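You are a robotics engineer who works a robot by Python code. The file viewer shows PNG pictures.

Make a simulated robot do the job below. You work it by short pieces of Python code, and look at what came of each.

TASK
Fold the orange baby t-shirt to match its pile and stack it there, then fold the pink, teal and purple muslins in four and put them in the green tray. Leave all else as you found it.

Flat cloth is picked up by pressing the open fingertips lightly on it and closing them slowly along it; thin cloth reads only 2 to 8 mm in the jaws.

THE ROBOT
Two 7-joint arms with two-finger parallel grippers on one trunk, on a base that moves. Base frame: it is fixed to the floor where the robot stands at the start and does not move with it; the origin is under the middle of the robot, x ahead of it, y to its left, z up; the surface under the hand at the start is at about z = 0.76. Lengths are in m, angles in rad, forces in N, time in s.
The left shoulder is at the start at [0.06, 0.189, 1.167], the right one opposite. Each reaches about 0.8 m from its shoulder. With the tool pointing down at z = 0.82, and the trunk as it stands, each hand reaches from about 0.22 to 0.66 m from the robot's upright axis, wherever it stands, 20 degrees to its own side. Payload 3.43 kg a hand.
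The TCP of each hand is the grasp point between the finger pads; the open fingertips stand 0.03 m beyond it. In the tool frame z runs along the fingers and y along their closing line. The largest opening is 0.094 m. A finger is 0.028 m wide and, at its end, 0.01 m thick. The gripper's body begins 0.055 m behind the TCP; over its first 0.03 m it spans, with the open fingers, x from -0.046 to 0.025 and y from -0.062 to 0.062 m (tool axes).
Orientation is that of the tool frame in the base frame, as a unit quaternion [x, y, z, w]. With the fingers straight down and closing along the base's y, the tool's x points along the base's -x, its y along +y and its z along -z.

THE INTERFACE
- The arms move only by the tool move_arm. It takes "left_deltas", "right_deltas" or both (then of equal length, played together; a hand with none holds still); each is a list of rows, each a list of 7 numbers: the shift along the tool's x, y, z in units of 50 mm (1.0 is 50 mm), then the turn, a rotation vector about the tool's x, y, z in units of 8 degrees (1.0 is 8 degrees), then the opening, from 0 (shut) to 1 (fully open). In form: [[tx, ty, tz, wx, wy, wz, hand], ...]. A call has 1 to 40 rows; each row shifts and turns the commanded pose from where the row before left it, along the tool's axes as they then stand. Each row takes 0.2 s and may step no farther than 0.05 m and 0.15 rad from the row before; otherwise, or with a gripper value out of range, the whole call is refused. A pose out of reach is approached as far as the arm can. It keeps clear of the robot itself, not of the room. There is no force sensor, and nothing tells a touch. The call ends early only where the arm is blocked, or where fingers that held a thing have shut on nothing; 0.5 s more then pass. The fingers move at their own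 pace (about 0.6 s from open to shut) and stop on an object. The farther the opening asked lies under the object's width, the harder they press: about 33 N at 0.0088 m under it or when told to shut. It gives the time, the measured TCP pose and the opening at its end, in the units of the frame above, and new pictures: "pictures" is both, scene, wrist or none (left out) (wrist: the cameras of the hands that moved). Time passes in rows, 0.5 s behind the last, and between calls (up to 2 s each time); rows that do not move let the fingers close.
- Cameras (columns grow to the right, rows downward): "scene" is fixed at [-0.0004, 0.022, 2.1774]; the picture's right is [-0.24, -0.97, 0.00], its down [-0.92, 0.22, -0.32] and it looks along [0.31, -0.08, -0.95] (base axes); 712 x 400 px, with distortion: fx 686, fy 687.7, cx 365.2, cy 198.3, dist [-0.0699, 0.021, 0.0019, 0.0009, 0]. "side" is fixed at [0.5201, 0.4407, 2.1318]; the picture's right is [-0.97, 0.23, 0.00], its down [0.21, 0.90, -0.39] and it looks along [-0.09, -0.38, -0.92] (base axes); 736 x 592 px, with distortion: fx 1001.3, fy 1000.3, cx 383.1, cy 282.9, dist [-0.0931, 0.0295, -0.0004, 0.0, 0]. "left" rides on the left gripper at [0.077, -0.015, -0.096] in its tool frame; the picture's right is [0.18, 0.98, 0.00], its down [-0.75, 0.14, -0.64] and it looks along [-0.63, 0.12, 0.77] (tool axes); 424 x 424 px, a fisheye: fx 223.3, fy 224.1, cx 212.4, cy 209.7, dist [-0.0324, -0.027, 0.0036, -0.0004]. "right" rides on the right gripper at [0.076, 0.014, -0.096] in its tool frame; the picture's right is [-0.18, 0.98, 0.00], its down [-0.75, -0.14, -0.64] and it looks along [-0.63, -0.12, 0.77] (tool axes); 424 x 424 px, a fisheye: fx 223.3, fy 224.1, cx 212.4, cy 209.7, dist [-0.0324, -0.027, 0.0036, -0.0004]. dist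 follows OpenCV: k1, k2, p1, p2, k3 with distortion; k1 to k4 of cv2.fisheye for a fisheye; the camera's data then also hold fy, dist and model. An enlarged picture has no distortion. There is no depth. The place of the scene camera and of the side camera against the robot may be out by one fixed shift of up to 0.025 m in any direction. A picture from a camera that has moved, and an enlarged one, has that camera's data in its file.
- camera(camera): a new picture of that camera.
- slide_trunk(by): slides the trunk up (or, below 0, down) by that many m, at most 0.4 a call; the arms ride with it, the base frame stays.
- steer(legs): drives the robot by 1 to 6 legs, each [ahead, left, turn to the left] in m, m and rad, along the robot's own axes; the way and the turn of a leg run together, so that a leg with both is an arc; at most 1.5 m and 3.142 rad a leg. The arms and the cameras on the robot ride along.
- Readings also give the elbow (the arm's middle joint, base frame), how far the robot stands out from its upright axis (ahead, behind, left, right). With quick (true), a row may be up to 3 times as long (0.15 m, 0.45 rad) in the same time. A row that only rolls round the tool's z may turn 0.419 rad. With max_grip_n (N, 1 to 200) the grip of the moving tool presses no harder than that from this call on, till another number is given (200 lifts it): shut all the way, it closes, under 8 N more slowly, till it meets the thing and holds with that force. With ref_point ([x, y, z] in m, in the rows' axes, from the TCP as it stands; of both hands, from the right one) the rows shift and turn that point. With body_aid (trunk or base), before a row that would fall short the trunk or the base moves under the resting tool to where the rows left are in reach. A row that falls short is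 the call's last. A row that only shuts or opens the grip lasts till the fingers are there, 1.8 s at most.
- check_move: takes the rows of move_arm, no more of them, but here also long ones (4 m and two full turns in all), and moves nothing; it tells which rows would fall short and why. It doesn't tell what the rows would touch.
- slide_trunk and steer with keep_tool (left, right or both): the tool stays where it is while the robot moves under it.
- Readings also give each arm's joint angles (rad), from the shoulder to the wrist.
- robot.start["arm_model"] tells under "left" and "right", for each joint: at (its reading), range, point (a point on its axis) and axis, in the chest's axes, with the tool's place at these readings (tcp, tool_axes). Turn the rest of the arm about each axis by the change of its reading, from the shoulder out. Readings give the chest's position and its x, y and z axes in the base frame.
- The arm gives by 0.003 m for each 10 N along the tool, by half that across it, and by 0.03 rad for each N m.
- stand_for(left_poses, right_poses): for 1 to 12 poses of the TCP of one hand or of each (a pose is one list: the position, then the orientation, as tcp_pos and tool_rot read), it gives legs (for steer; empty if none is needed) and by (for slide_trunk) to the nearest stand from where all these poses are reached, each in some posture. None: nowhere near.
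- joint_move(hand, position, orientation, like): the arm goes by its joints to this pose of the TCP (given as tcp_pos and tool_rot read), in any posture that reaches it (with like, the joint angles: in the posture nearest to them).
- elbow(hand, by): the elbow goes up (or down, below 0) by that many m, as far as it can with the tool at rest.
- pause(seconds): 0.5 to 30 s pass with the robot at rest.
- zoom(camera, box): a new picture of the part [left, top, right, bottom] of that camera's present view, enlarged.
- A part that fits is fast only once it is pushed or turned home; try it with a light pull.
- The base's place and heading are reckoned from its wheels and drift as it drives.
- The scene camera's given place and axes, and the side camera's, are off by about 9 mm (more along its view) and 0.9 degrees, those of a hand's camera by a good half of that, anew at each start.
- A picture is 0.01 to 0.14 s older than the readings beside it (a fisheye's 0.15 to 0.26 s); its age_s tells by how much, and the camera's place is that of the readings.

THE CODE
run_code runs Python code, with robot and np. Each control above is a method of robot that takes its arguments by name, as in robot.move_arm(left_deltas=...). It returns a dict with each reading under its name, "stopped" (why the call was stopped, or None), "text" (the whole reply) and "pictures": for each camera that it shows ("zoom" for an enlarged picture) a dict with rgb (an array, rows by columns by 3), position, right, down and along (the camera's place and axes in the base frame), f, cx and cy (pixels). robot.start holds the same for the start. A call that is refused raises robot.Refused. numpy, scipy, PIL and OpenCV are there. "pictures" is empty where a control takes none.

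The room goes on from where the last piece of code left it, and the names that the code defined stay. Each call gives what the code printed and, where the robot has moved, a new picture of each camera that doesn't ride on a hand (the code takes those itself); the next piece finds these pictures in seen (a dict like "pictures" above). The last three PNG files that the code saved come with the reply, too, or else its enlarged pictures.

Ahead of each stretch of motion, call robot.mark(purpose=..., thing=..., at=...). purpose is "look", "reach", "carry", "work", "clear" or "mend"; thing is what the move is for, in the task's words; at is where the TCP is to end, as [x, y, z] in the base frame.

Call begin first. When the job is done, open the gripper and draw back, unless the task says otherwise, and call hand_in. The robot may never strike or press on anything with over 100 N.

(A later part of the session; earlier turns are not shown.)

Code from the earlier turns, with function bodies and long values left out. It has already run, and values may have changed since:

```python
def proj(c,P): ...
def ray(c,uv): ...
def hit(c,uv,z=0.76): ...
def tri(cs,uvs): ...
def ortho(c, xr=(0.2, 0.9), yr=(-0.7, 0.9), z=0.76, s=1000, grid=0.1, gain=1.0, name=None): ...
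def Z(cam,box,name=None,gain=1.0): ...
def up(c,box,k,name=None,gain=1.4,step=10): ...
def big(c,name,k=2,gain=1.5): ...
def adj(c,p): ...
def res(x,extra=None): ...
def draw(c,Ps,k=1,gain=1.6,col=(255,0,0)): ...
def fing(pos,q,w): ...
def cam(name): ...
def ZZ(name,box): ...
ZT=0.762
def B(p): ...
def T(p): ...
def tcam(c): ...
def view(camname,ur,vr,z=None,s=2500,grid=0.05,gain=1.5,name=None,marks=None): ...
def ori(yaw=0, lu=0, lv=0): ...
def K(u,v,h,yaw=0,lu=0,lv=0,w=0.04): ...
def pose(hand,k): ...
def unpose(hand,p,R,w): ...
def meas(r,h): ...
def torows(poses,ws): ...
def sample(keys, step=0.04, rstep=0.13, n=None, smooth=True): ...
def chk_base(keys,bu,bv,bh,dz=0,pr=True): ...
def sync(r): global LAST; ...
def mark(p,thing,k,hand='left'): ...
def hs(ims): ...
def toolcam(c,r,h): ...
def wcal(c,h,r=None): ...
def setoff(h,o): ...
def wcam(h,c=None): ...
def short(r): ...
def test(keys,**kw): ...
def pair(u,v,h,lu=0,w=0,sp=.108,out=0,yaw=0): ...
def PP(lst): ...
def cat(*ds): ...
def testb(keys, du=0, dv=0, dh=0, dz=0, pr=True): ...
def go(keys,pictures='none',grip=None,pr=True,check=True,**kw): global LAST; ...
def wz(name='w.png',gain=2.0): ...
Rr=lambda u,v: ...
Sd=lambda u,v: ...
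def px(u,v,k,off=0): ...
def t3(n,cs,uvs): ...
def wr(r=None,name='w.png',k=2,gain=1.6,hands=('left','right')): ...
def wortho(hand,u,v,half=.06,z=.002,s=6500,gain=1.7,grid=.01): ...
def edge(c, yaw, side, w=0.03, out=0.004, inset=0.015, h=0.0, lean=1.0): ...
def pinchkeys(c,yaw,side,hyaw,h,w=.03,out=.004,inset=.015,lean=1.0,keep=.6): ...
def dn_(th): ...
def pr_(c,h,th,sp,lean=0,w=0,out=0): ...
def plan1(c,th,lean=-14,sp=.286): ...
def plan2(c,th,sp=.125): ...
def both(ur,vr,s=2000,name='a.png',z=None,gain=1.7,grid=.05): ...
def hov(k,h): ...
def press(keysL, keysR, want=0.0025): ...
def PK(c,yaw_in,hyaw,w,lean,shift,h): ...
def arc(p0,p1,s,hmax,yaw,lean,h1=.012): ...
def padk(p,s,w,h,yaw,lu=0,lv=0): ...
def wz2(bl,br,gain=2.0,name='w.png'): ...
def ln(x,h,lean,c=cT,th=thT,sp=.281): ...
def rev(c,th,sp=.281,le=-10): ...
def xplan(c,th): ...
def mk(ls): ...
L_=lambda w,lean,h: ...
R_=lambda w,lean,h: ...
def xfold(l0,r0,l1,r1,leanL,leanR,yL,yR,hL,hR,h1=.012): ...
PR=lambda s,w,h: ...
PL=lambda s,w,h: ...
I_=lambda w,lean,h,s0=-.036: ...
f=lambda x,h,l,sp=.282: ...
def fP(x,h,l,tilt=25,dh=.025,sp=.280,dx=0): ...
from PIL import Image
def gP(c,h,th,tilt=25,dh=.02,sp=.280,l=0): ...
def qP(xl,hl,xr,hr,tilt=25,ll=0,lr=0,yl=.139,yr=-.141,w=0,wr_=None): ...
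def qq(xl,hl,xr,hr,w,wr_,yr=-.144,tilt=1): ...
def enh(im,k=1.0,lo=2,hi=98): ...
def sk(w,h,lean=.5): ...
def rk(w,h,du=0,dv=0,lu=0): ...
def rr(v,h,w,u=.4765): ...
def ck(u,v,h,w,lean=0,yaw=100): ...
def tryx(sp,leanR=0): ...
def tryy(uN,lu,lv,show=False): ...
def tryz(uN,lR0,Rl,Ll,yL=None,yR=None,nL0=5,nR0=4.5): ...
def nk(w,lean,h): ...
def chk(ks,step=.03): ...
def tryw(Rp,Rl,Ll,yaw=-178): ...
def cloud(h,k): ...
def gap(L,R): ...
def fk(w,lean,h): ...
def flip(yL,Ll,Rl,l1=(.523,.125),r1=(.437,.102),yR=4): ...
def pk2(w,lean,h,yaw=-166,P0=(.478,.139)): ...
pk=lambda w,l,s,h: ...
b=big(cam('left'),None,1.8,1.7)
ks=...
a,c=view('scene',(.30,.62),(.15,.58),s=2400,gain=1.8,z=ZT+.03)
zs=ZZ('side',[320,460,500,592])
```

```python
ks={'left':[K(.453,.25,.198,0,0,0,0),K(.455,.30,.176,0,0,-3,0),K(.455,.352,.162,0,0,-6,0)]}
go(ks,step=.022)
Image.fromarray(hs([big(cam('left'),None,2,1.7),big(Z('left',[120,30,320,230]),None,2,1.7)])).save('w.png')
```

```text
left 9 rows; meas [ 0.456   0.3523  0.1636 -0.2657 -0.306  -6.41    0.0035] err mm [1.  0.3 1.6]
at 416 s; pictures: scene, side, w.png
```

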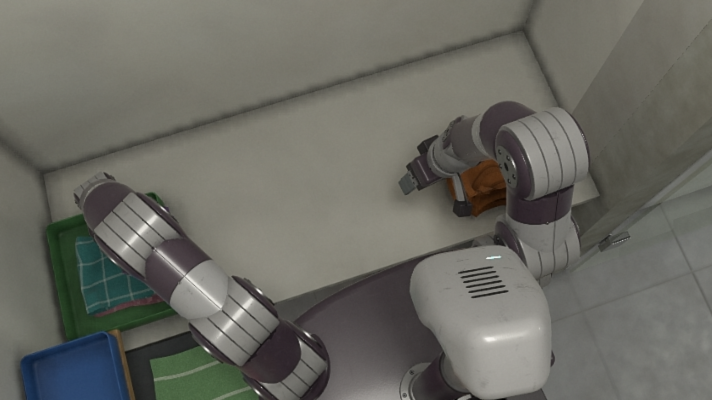

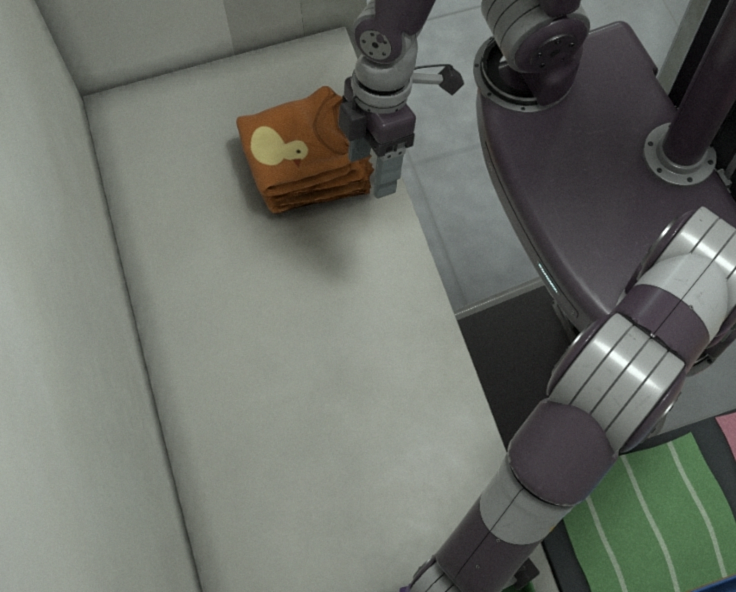

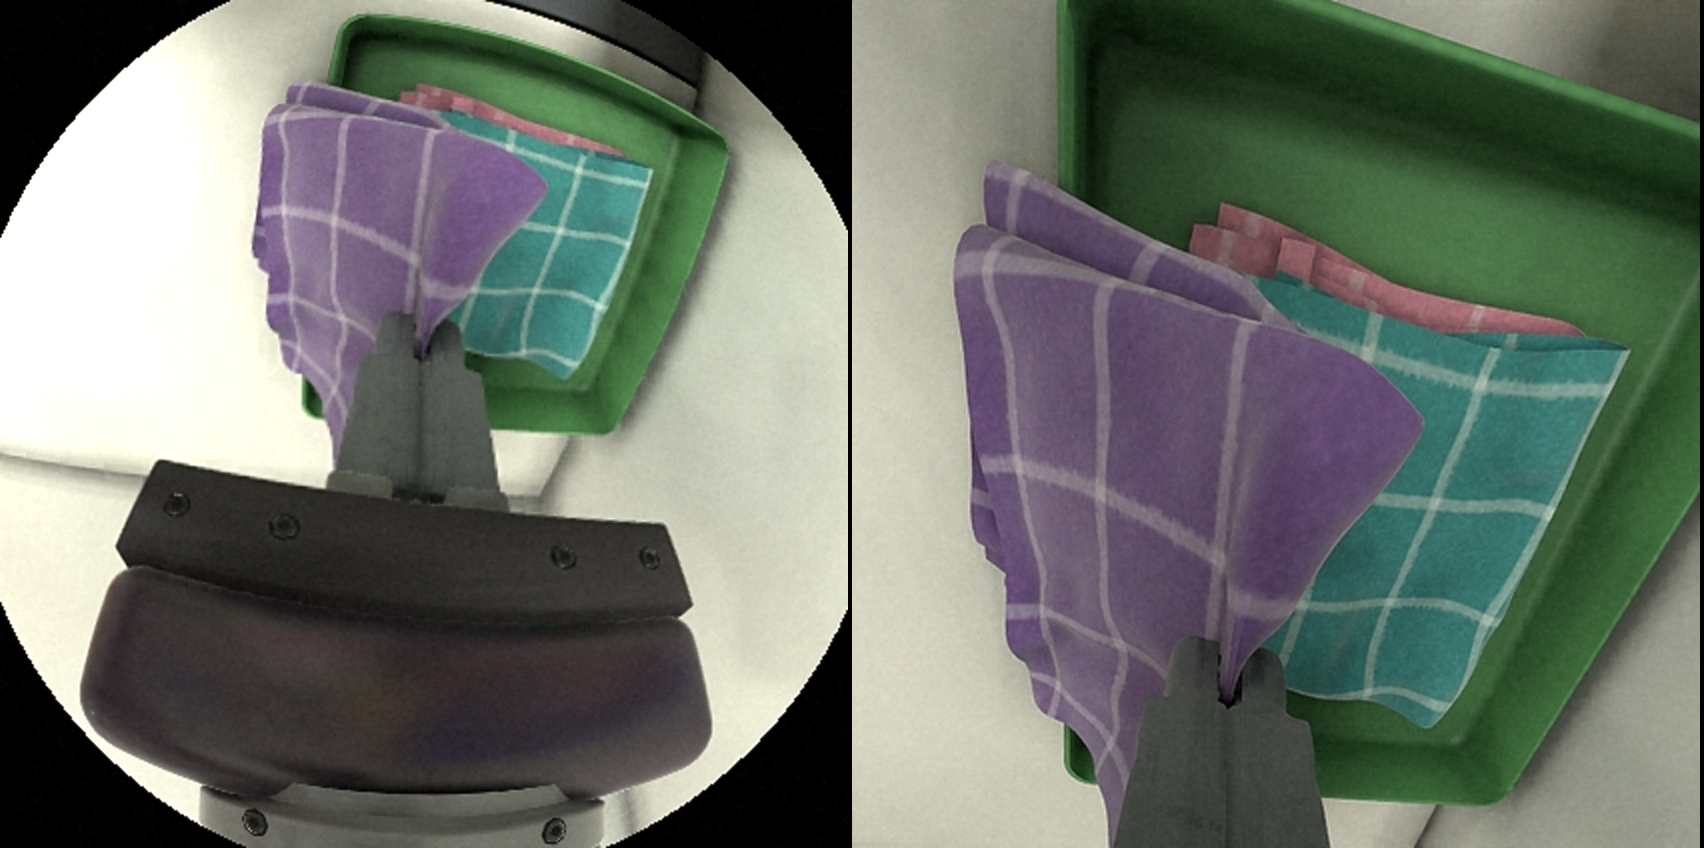

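```python
go({'left':[K(.455,.395,.152,0,0,-9,0)]},step=.014)
Image.fromarray(hs([big(cam('left'),None,2,1.7),wortho('left',.445,.38,half=.1,s=4200,z=.032,gain=2.0)])).save('w.png')
```

```text
left 4 rows; meas [ 0.4568  0.3955  0.1539 -0.4855  0.1063 -9.4219  0.0035] err mm [1.8 0.5 1.9]
at 418 s; pictures: scene, side, w.png
```

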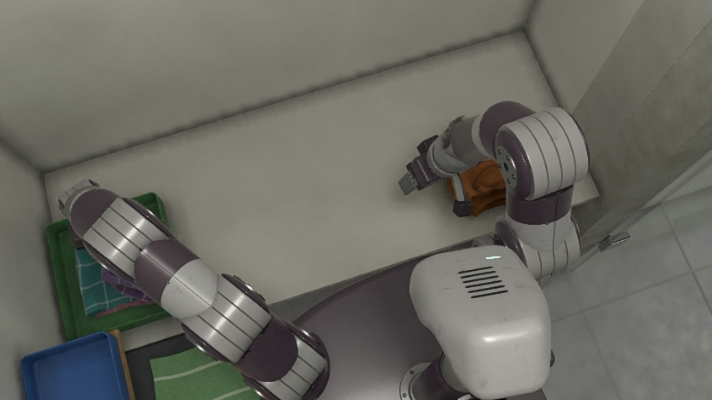

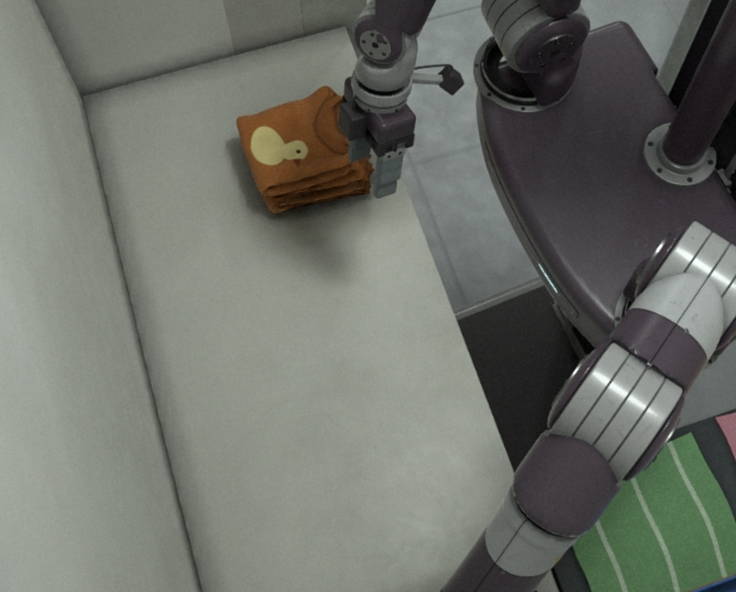

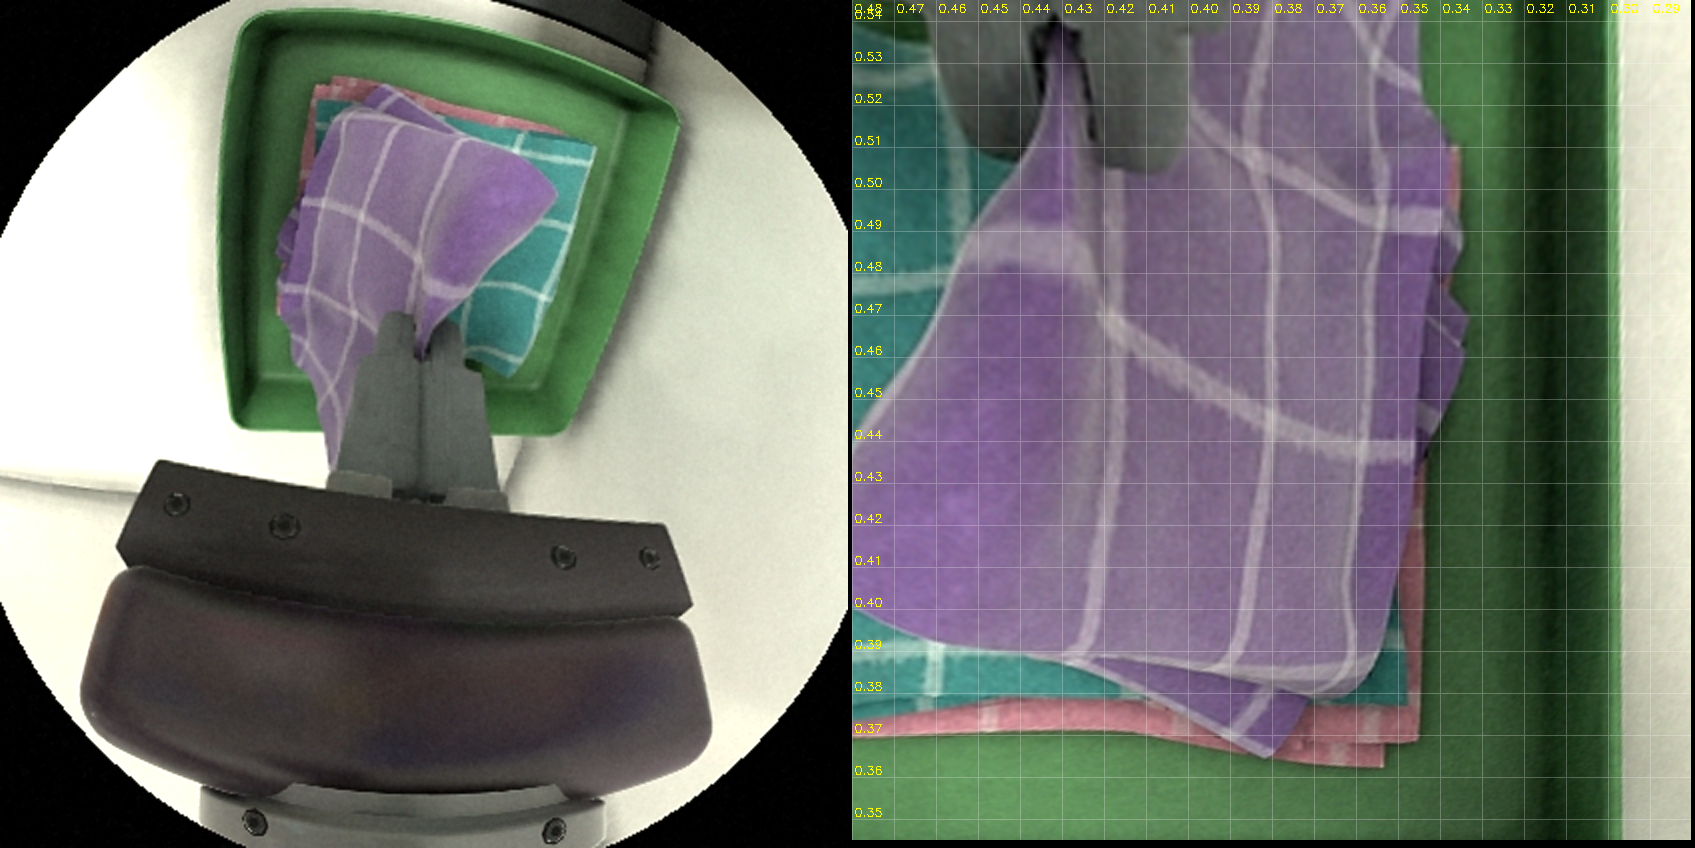

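```python
go({'left':[K(.454,.432,.114,-2,0,-11,0),K(.453,.456,.076,-5,0,-11,0)]},step=.016)
Image.fromarray(hs([big(cam('left'),None,2,1.7),wortho('left',.445,.43,half=.11,s=3800,z=.036,gain=2.0)])).save('w.png')
a,c=view('scene',(.30,.62),(.28,.58),s=2600,gain=1.8,z=ZT+.035)
Image.fromarray(a).save('a.png')
```

```text
left 7 rows; meas [  0.4555   0.458    0.0787  -5.2     -0.2401 -11.5036   0.0035] err mm [2.5 2.  2.7]
at 420 s; pictures: scene, side, w.png, a.png
```

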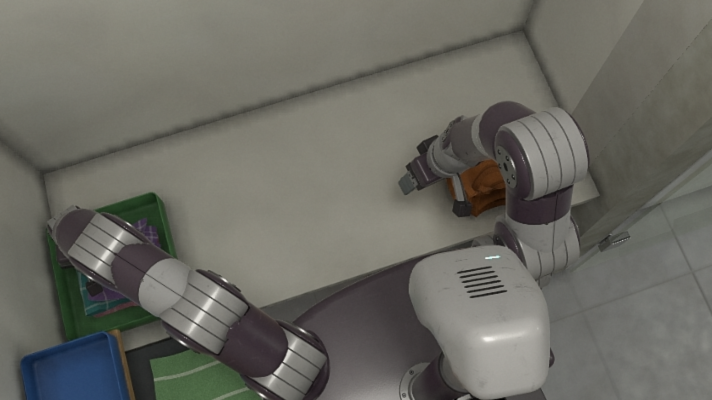

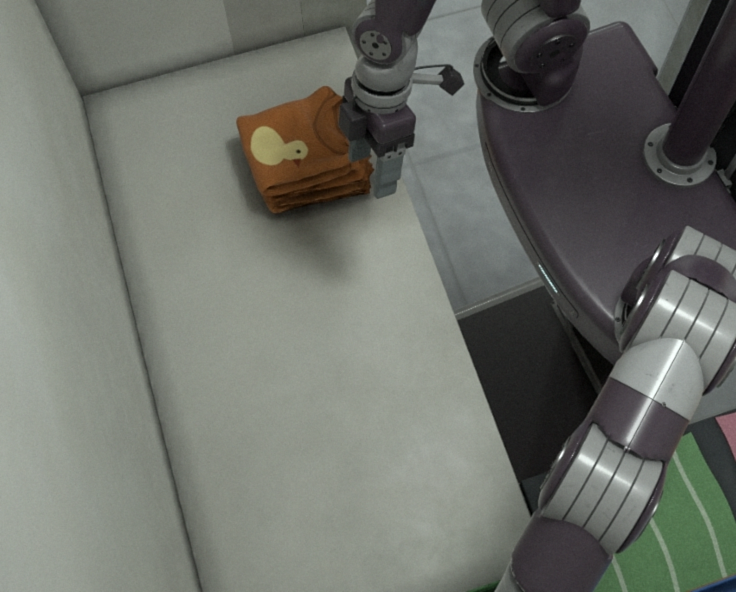

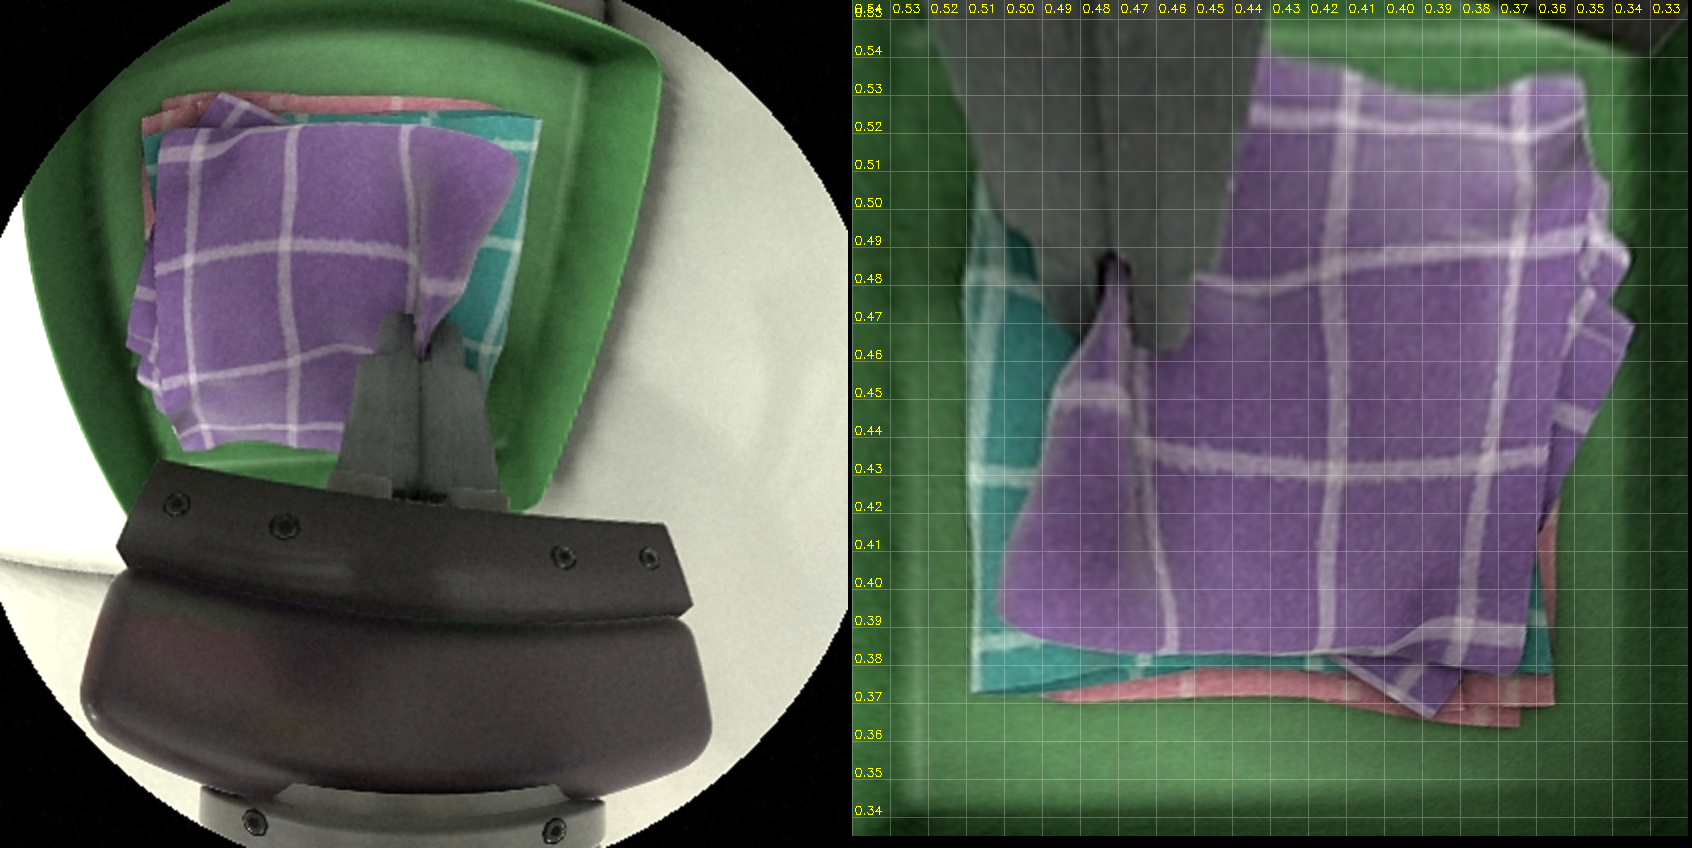

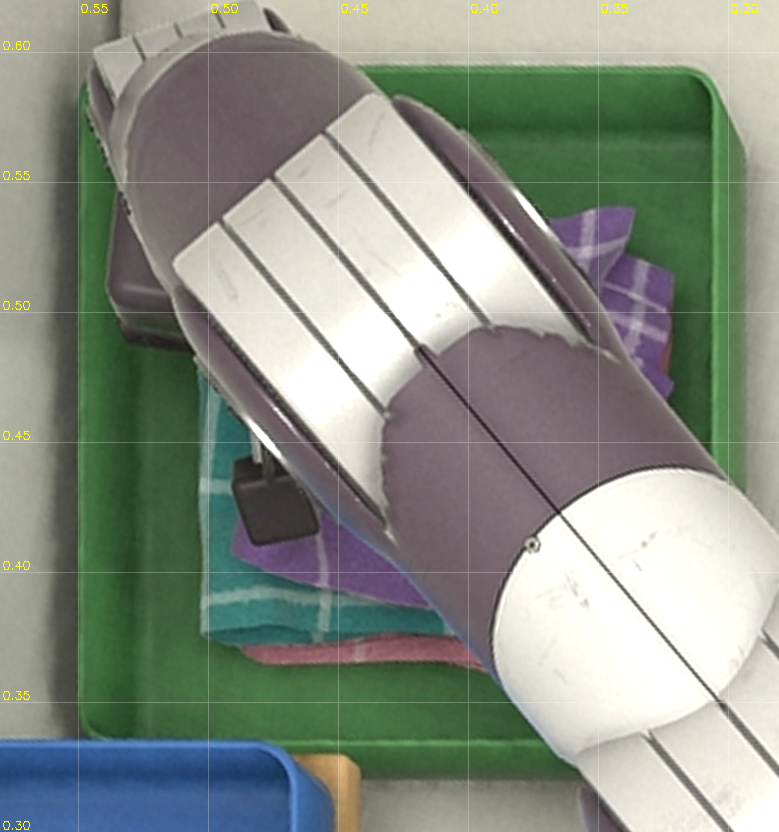

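```python
ks={'left':[K(.453,.471,.056,-10,0,-9,0),K(.453,.48,.041,-15,0,-7.5,0)]}
go(ks,step=.008)
Image.fromarray(hs([big(cam('left'),None,2,1.7),wortho('left',.445,.44,half=.11,s=3800,z=.038,gain=2.0)])).save('w.png')
a,c=view('scene',(.30,.62),(.28,.58),s=2600,gain=1.8,z=ZT+.035)
Image.fromarray(a).save('a.png')
```

```text
left 7 rows; meas [  0.4551   0.4821   0.0437 -15.2041  -0.3337  -8.3267   0.0035] err mm [2.1 2.1 2.7]
at 422 s; pictures: scene, side, w.png, a.png
```

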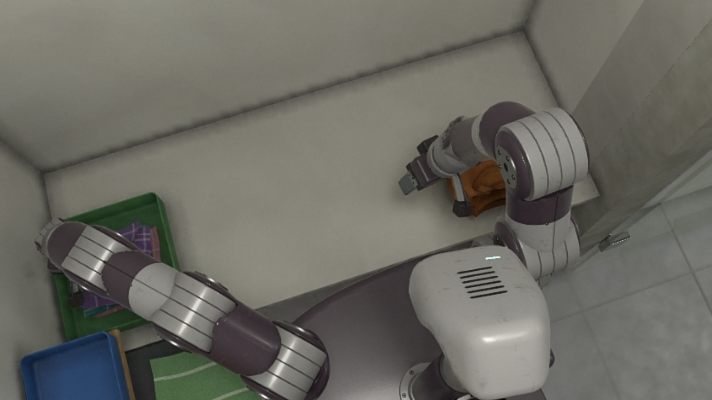

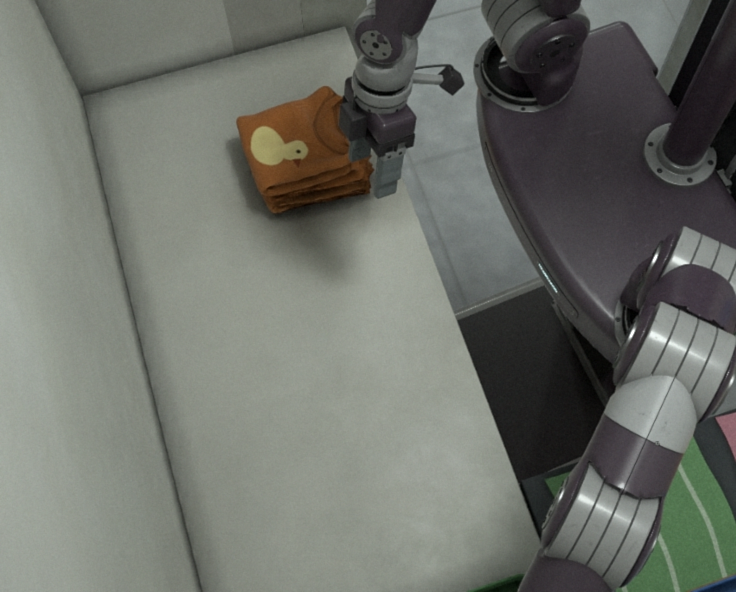

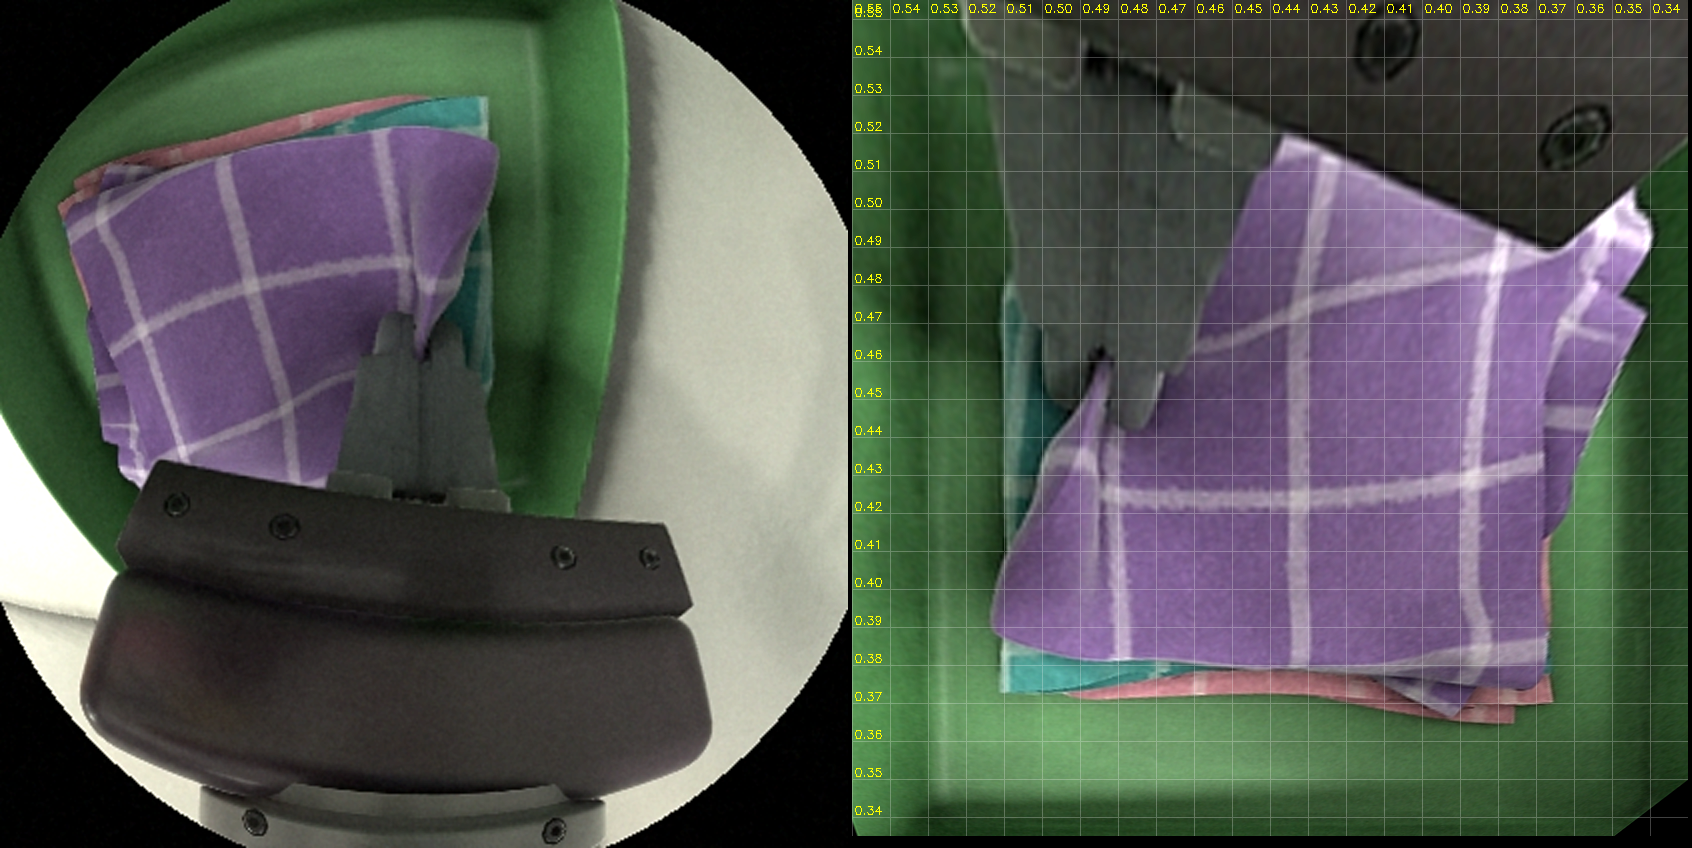

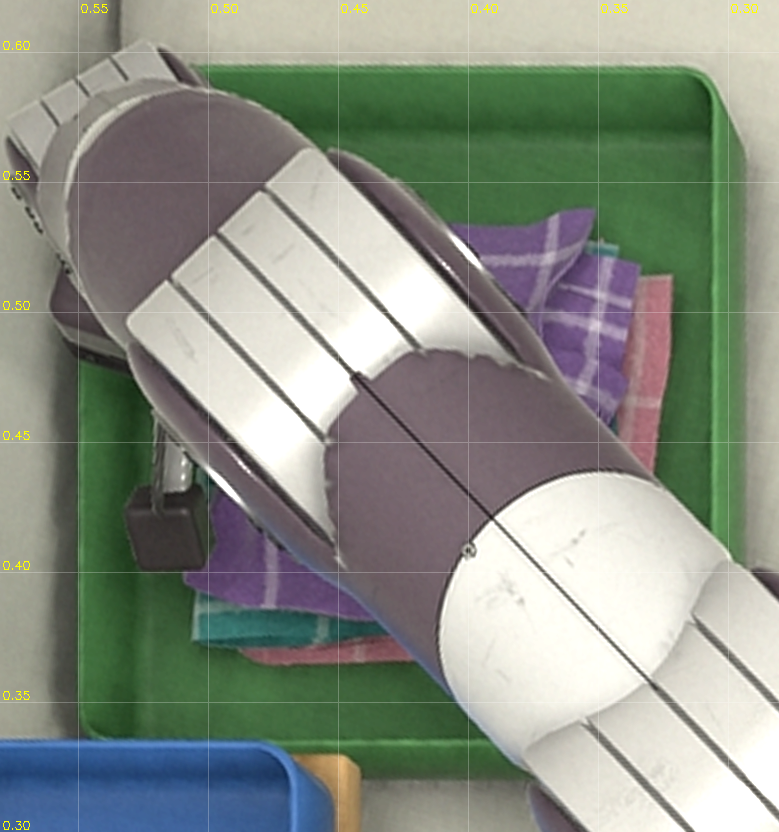

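```python
ks={'left':[K(.455,.492,.05,-10,0,-15,.034),K(.452,.49,.08,-6,0,-17,.04),K(.455,.45,.13,-12,0,-13,.05),K(.44,.33,.19,-15,0,-6,.06),K(.42,.22,.22,-15,0,0,.06)]}
print(chk(ks))
mark('clear','purple muslin',ks['left'][-1],'left')
go({'left':ks['left'][:3]},step=.02)
Image.fromarray(hs([big(cam('left'),None,2,1.7),wortho('left',.45,.43,half=.11,s=3800,z=.04,gain=2.0)])).save('w.png')
```

```text
(True, 16, 'every row is in reach')
left 8 rows; meas [  0.4567   0.451    0.1328 -12.1295  -0.0153 -13.8239   0.0511] err mm [1.7 1.  2.8]
at 424 s; pictures: scene, side, w.png
```

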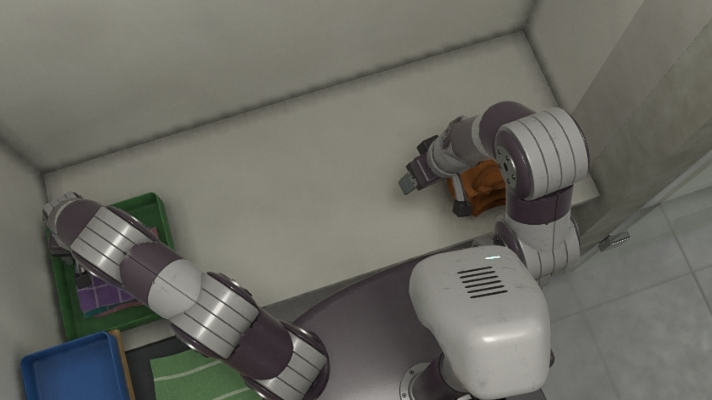

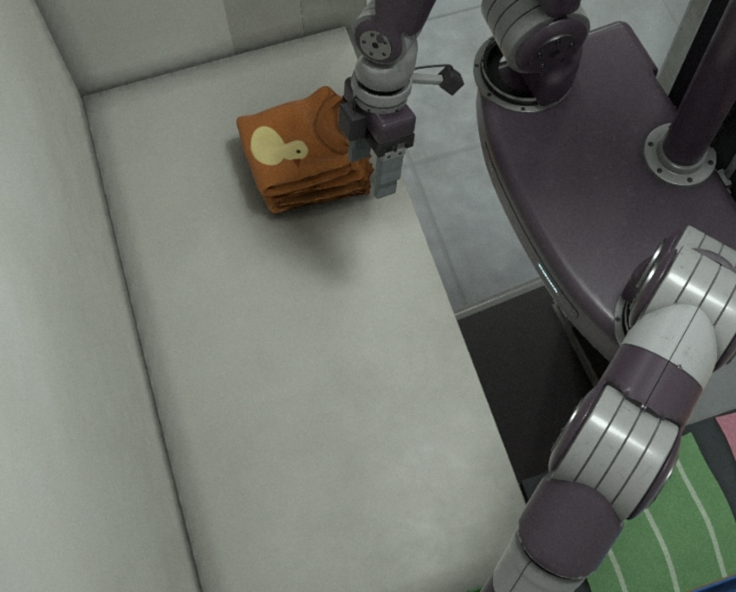

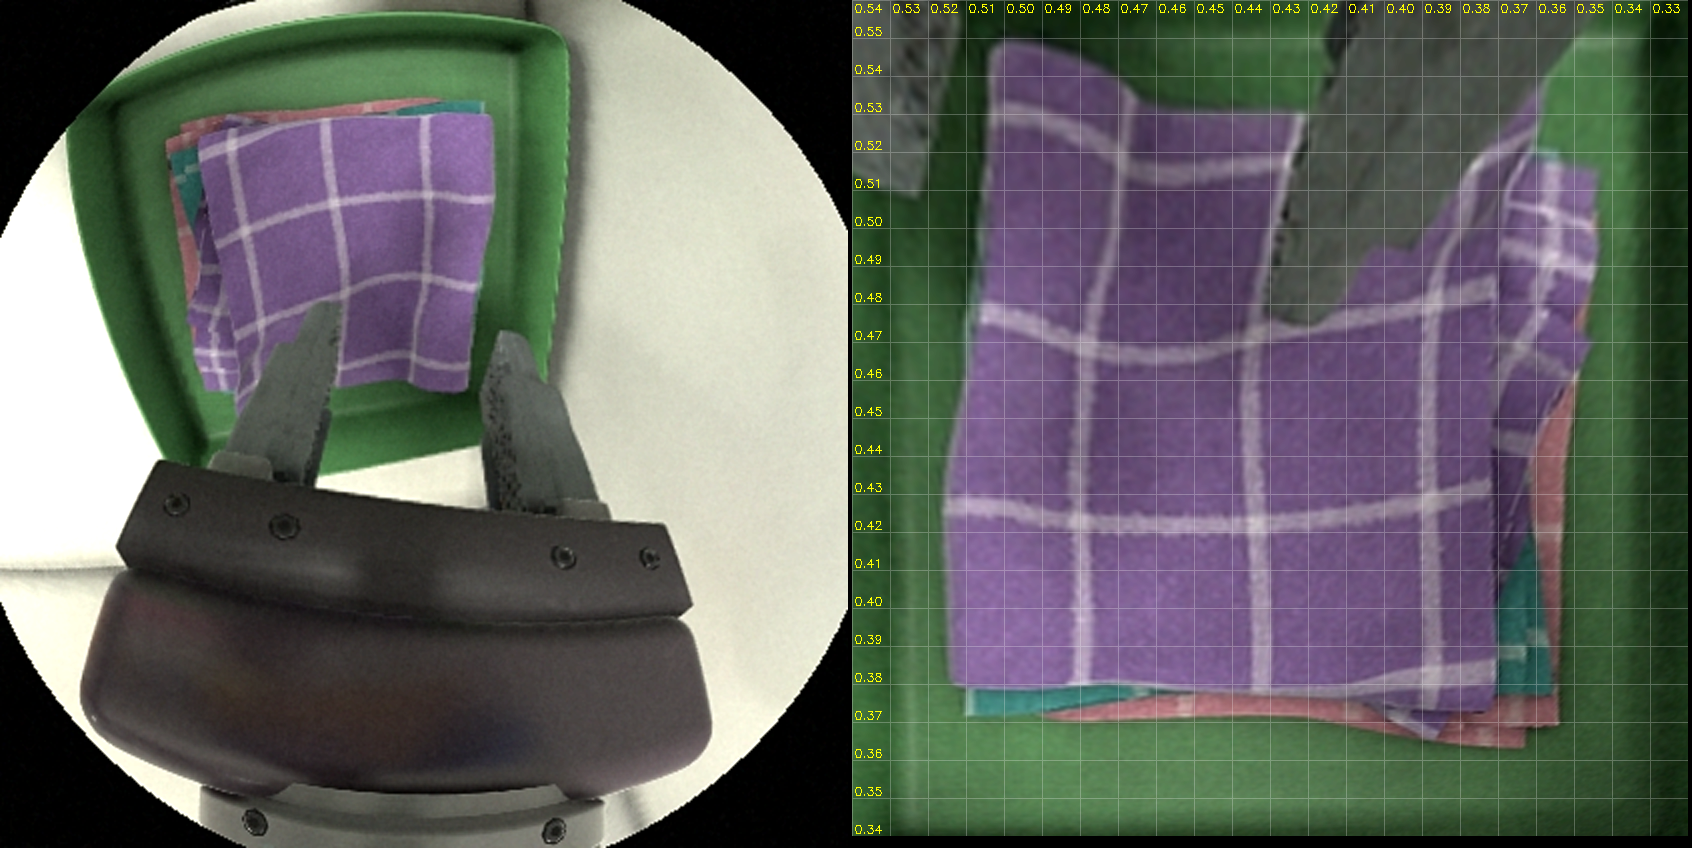

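```python
z1=big(Z('left',[60,40,200,220]),None,2,1.9)
ks={'left':[K(.44,.33,.18,-12,0,-7,.06)]}
go(ks,step=.03)
z2=big(Z('left',[150,60,340,250]),None,2,1.9)
Image.fromarray(hs([z1,z2])).save('w.png')
ks={'left':[K(.38,.15,.24,-8,0,0,.06)]}
go(ks,step=.035)
a,c=view('scene',(.30,.62),(.28,.58),s=3200,gain=1.9,z=ZT+.035)
Image.fromarray(a).save('a.png')
Image.fromarray(big(Z('left',[270,90,424,244]),None,2.2,1.9)).save('b.png')
```

```text
left 5 rows; meas [  0.4412   0.3304   0.1822 -12.2094  -0.0119  -7.6543   0.0608] err mm [1.2 0.4 2.2]
left 6 rows; meas [ 0.3806  0.1499  0.2397 -8.2932  0.033  -0.696   0.0608] err mm [ 0.6 -0.1 -0.3]
at 428 s; pictures: scene, side, w.png, a.png, b.png
```

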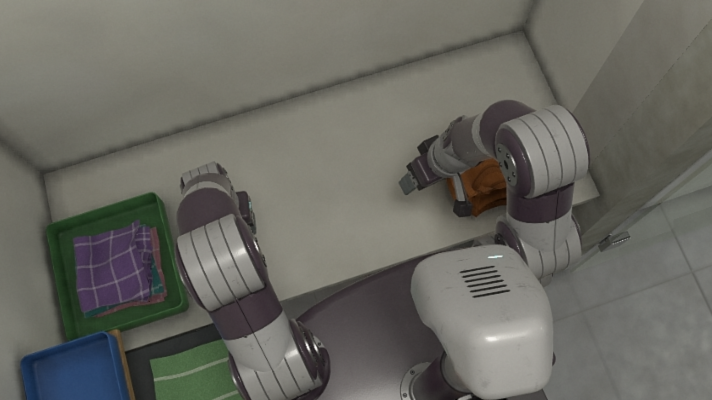

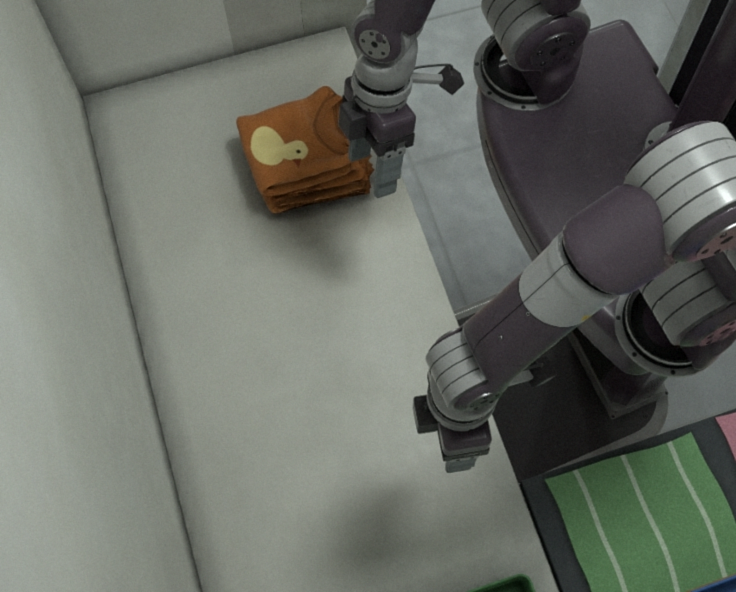

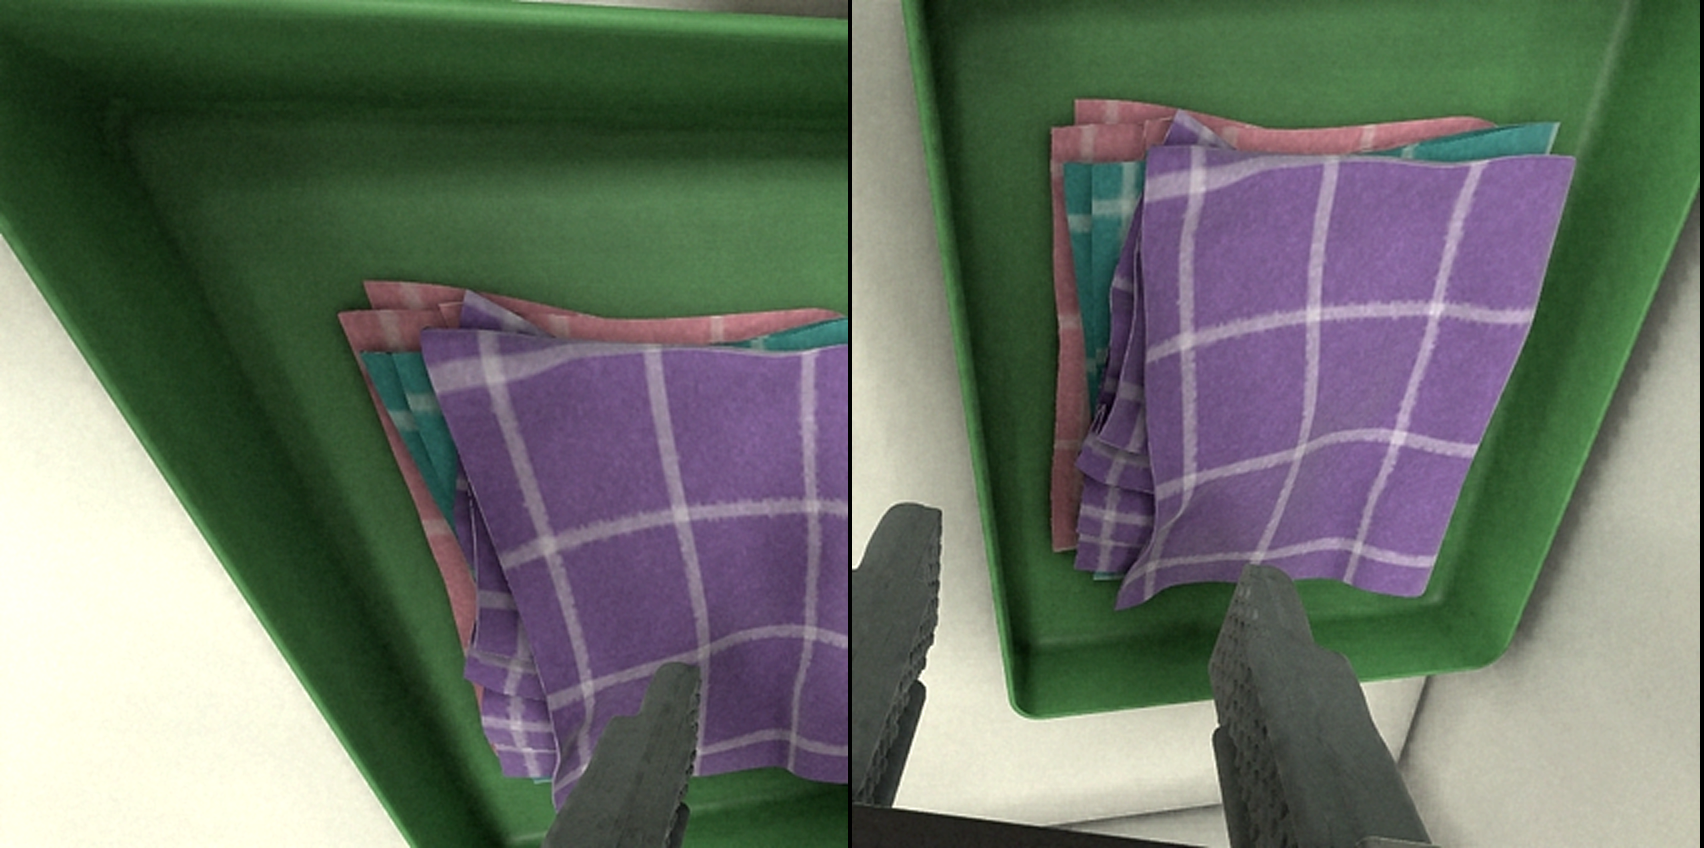

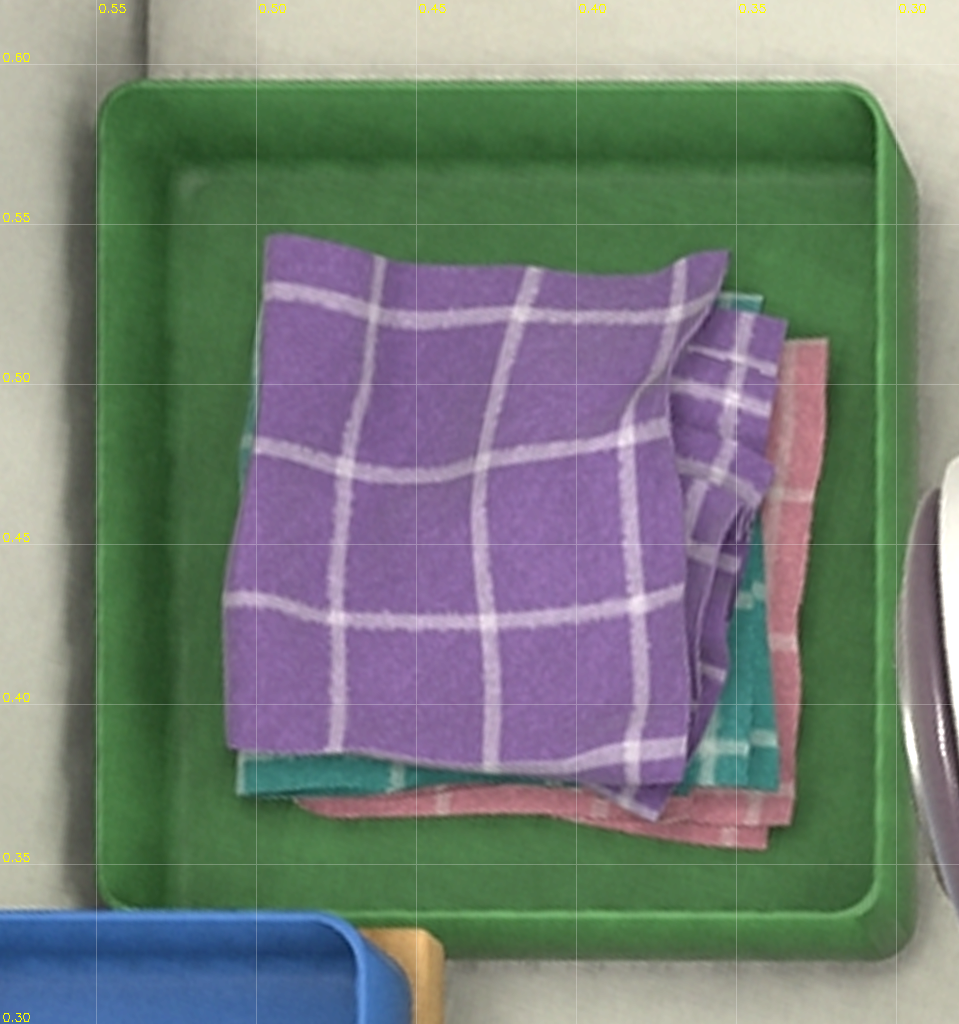

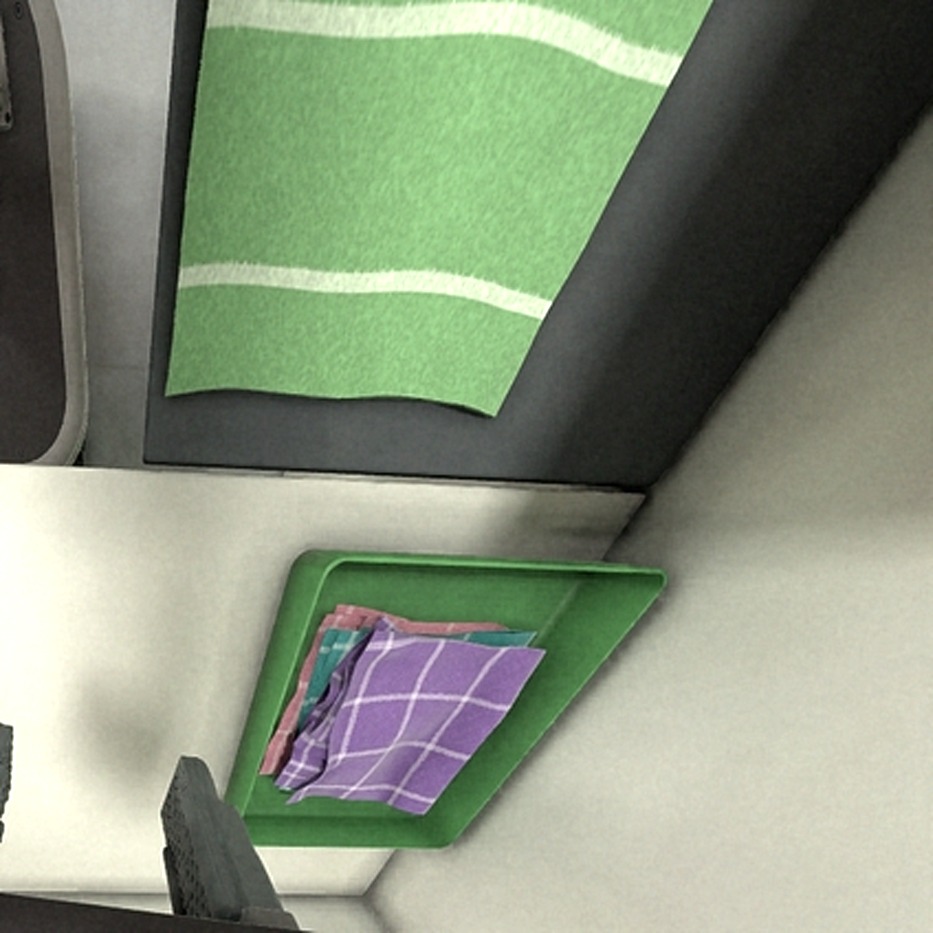

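```python
zc=ZZ('scene',[115,212,175,285])
Image.fromarray(enh(zc['rgb'],2.2,1,99)).save('a.png')
c=wcam('left');print(proj(c,[[.47,.35,ZT+.035],[.54,.35,ZT+.035],[.38,.36,ZT+.035]]))
zl=Z('left',[305,180,370,235])
Image.fromarray(enh(zl['rgb'],2.4,1,97)).save('b.png')
a,c=view('scene',(.42,.56),(.31,.42),s=7500,gain=2.2,z=ZT+.035,grid=.01)
Image.fromarray(a).save('w.png')
```

```text
[[315.9006 165.0205]
 [306.2668 195.5673]
 [332.1623 120.8661]]
at 428 s; pictures: a.png, b.png, w.png
```

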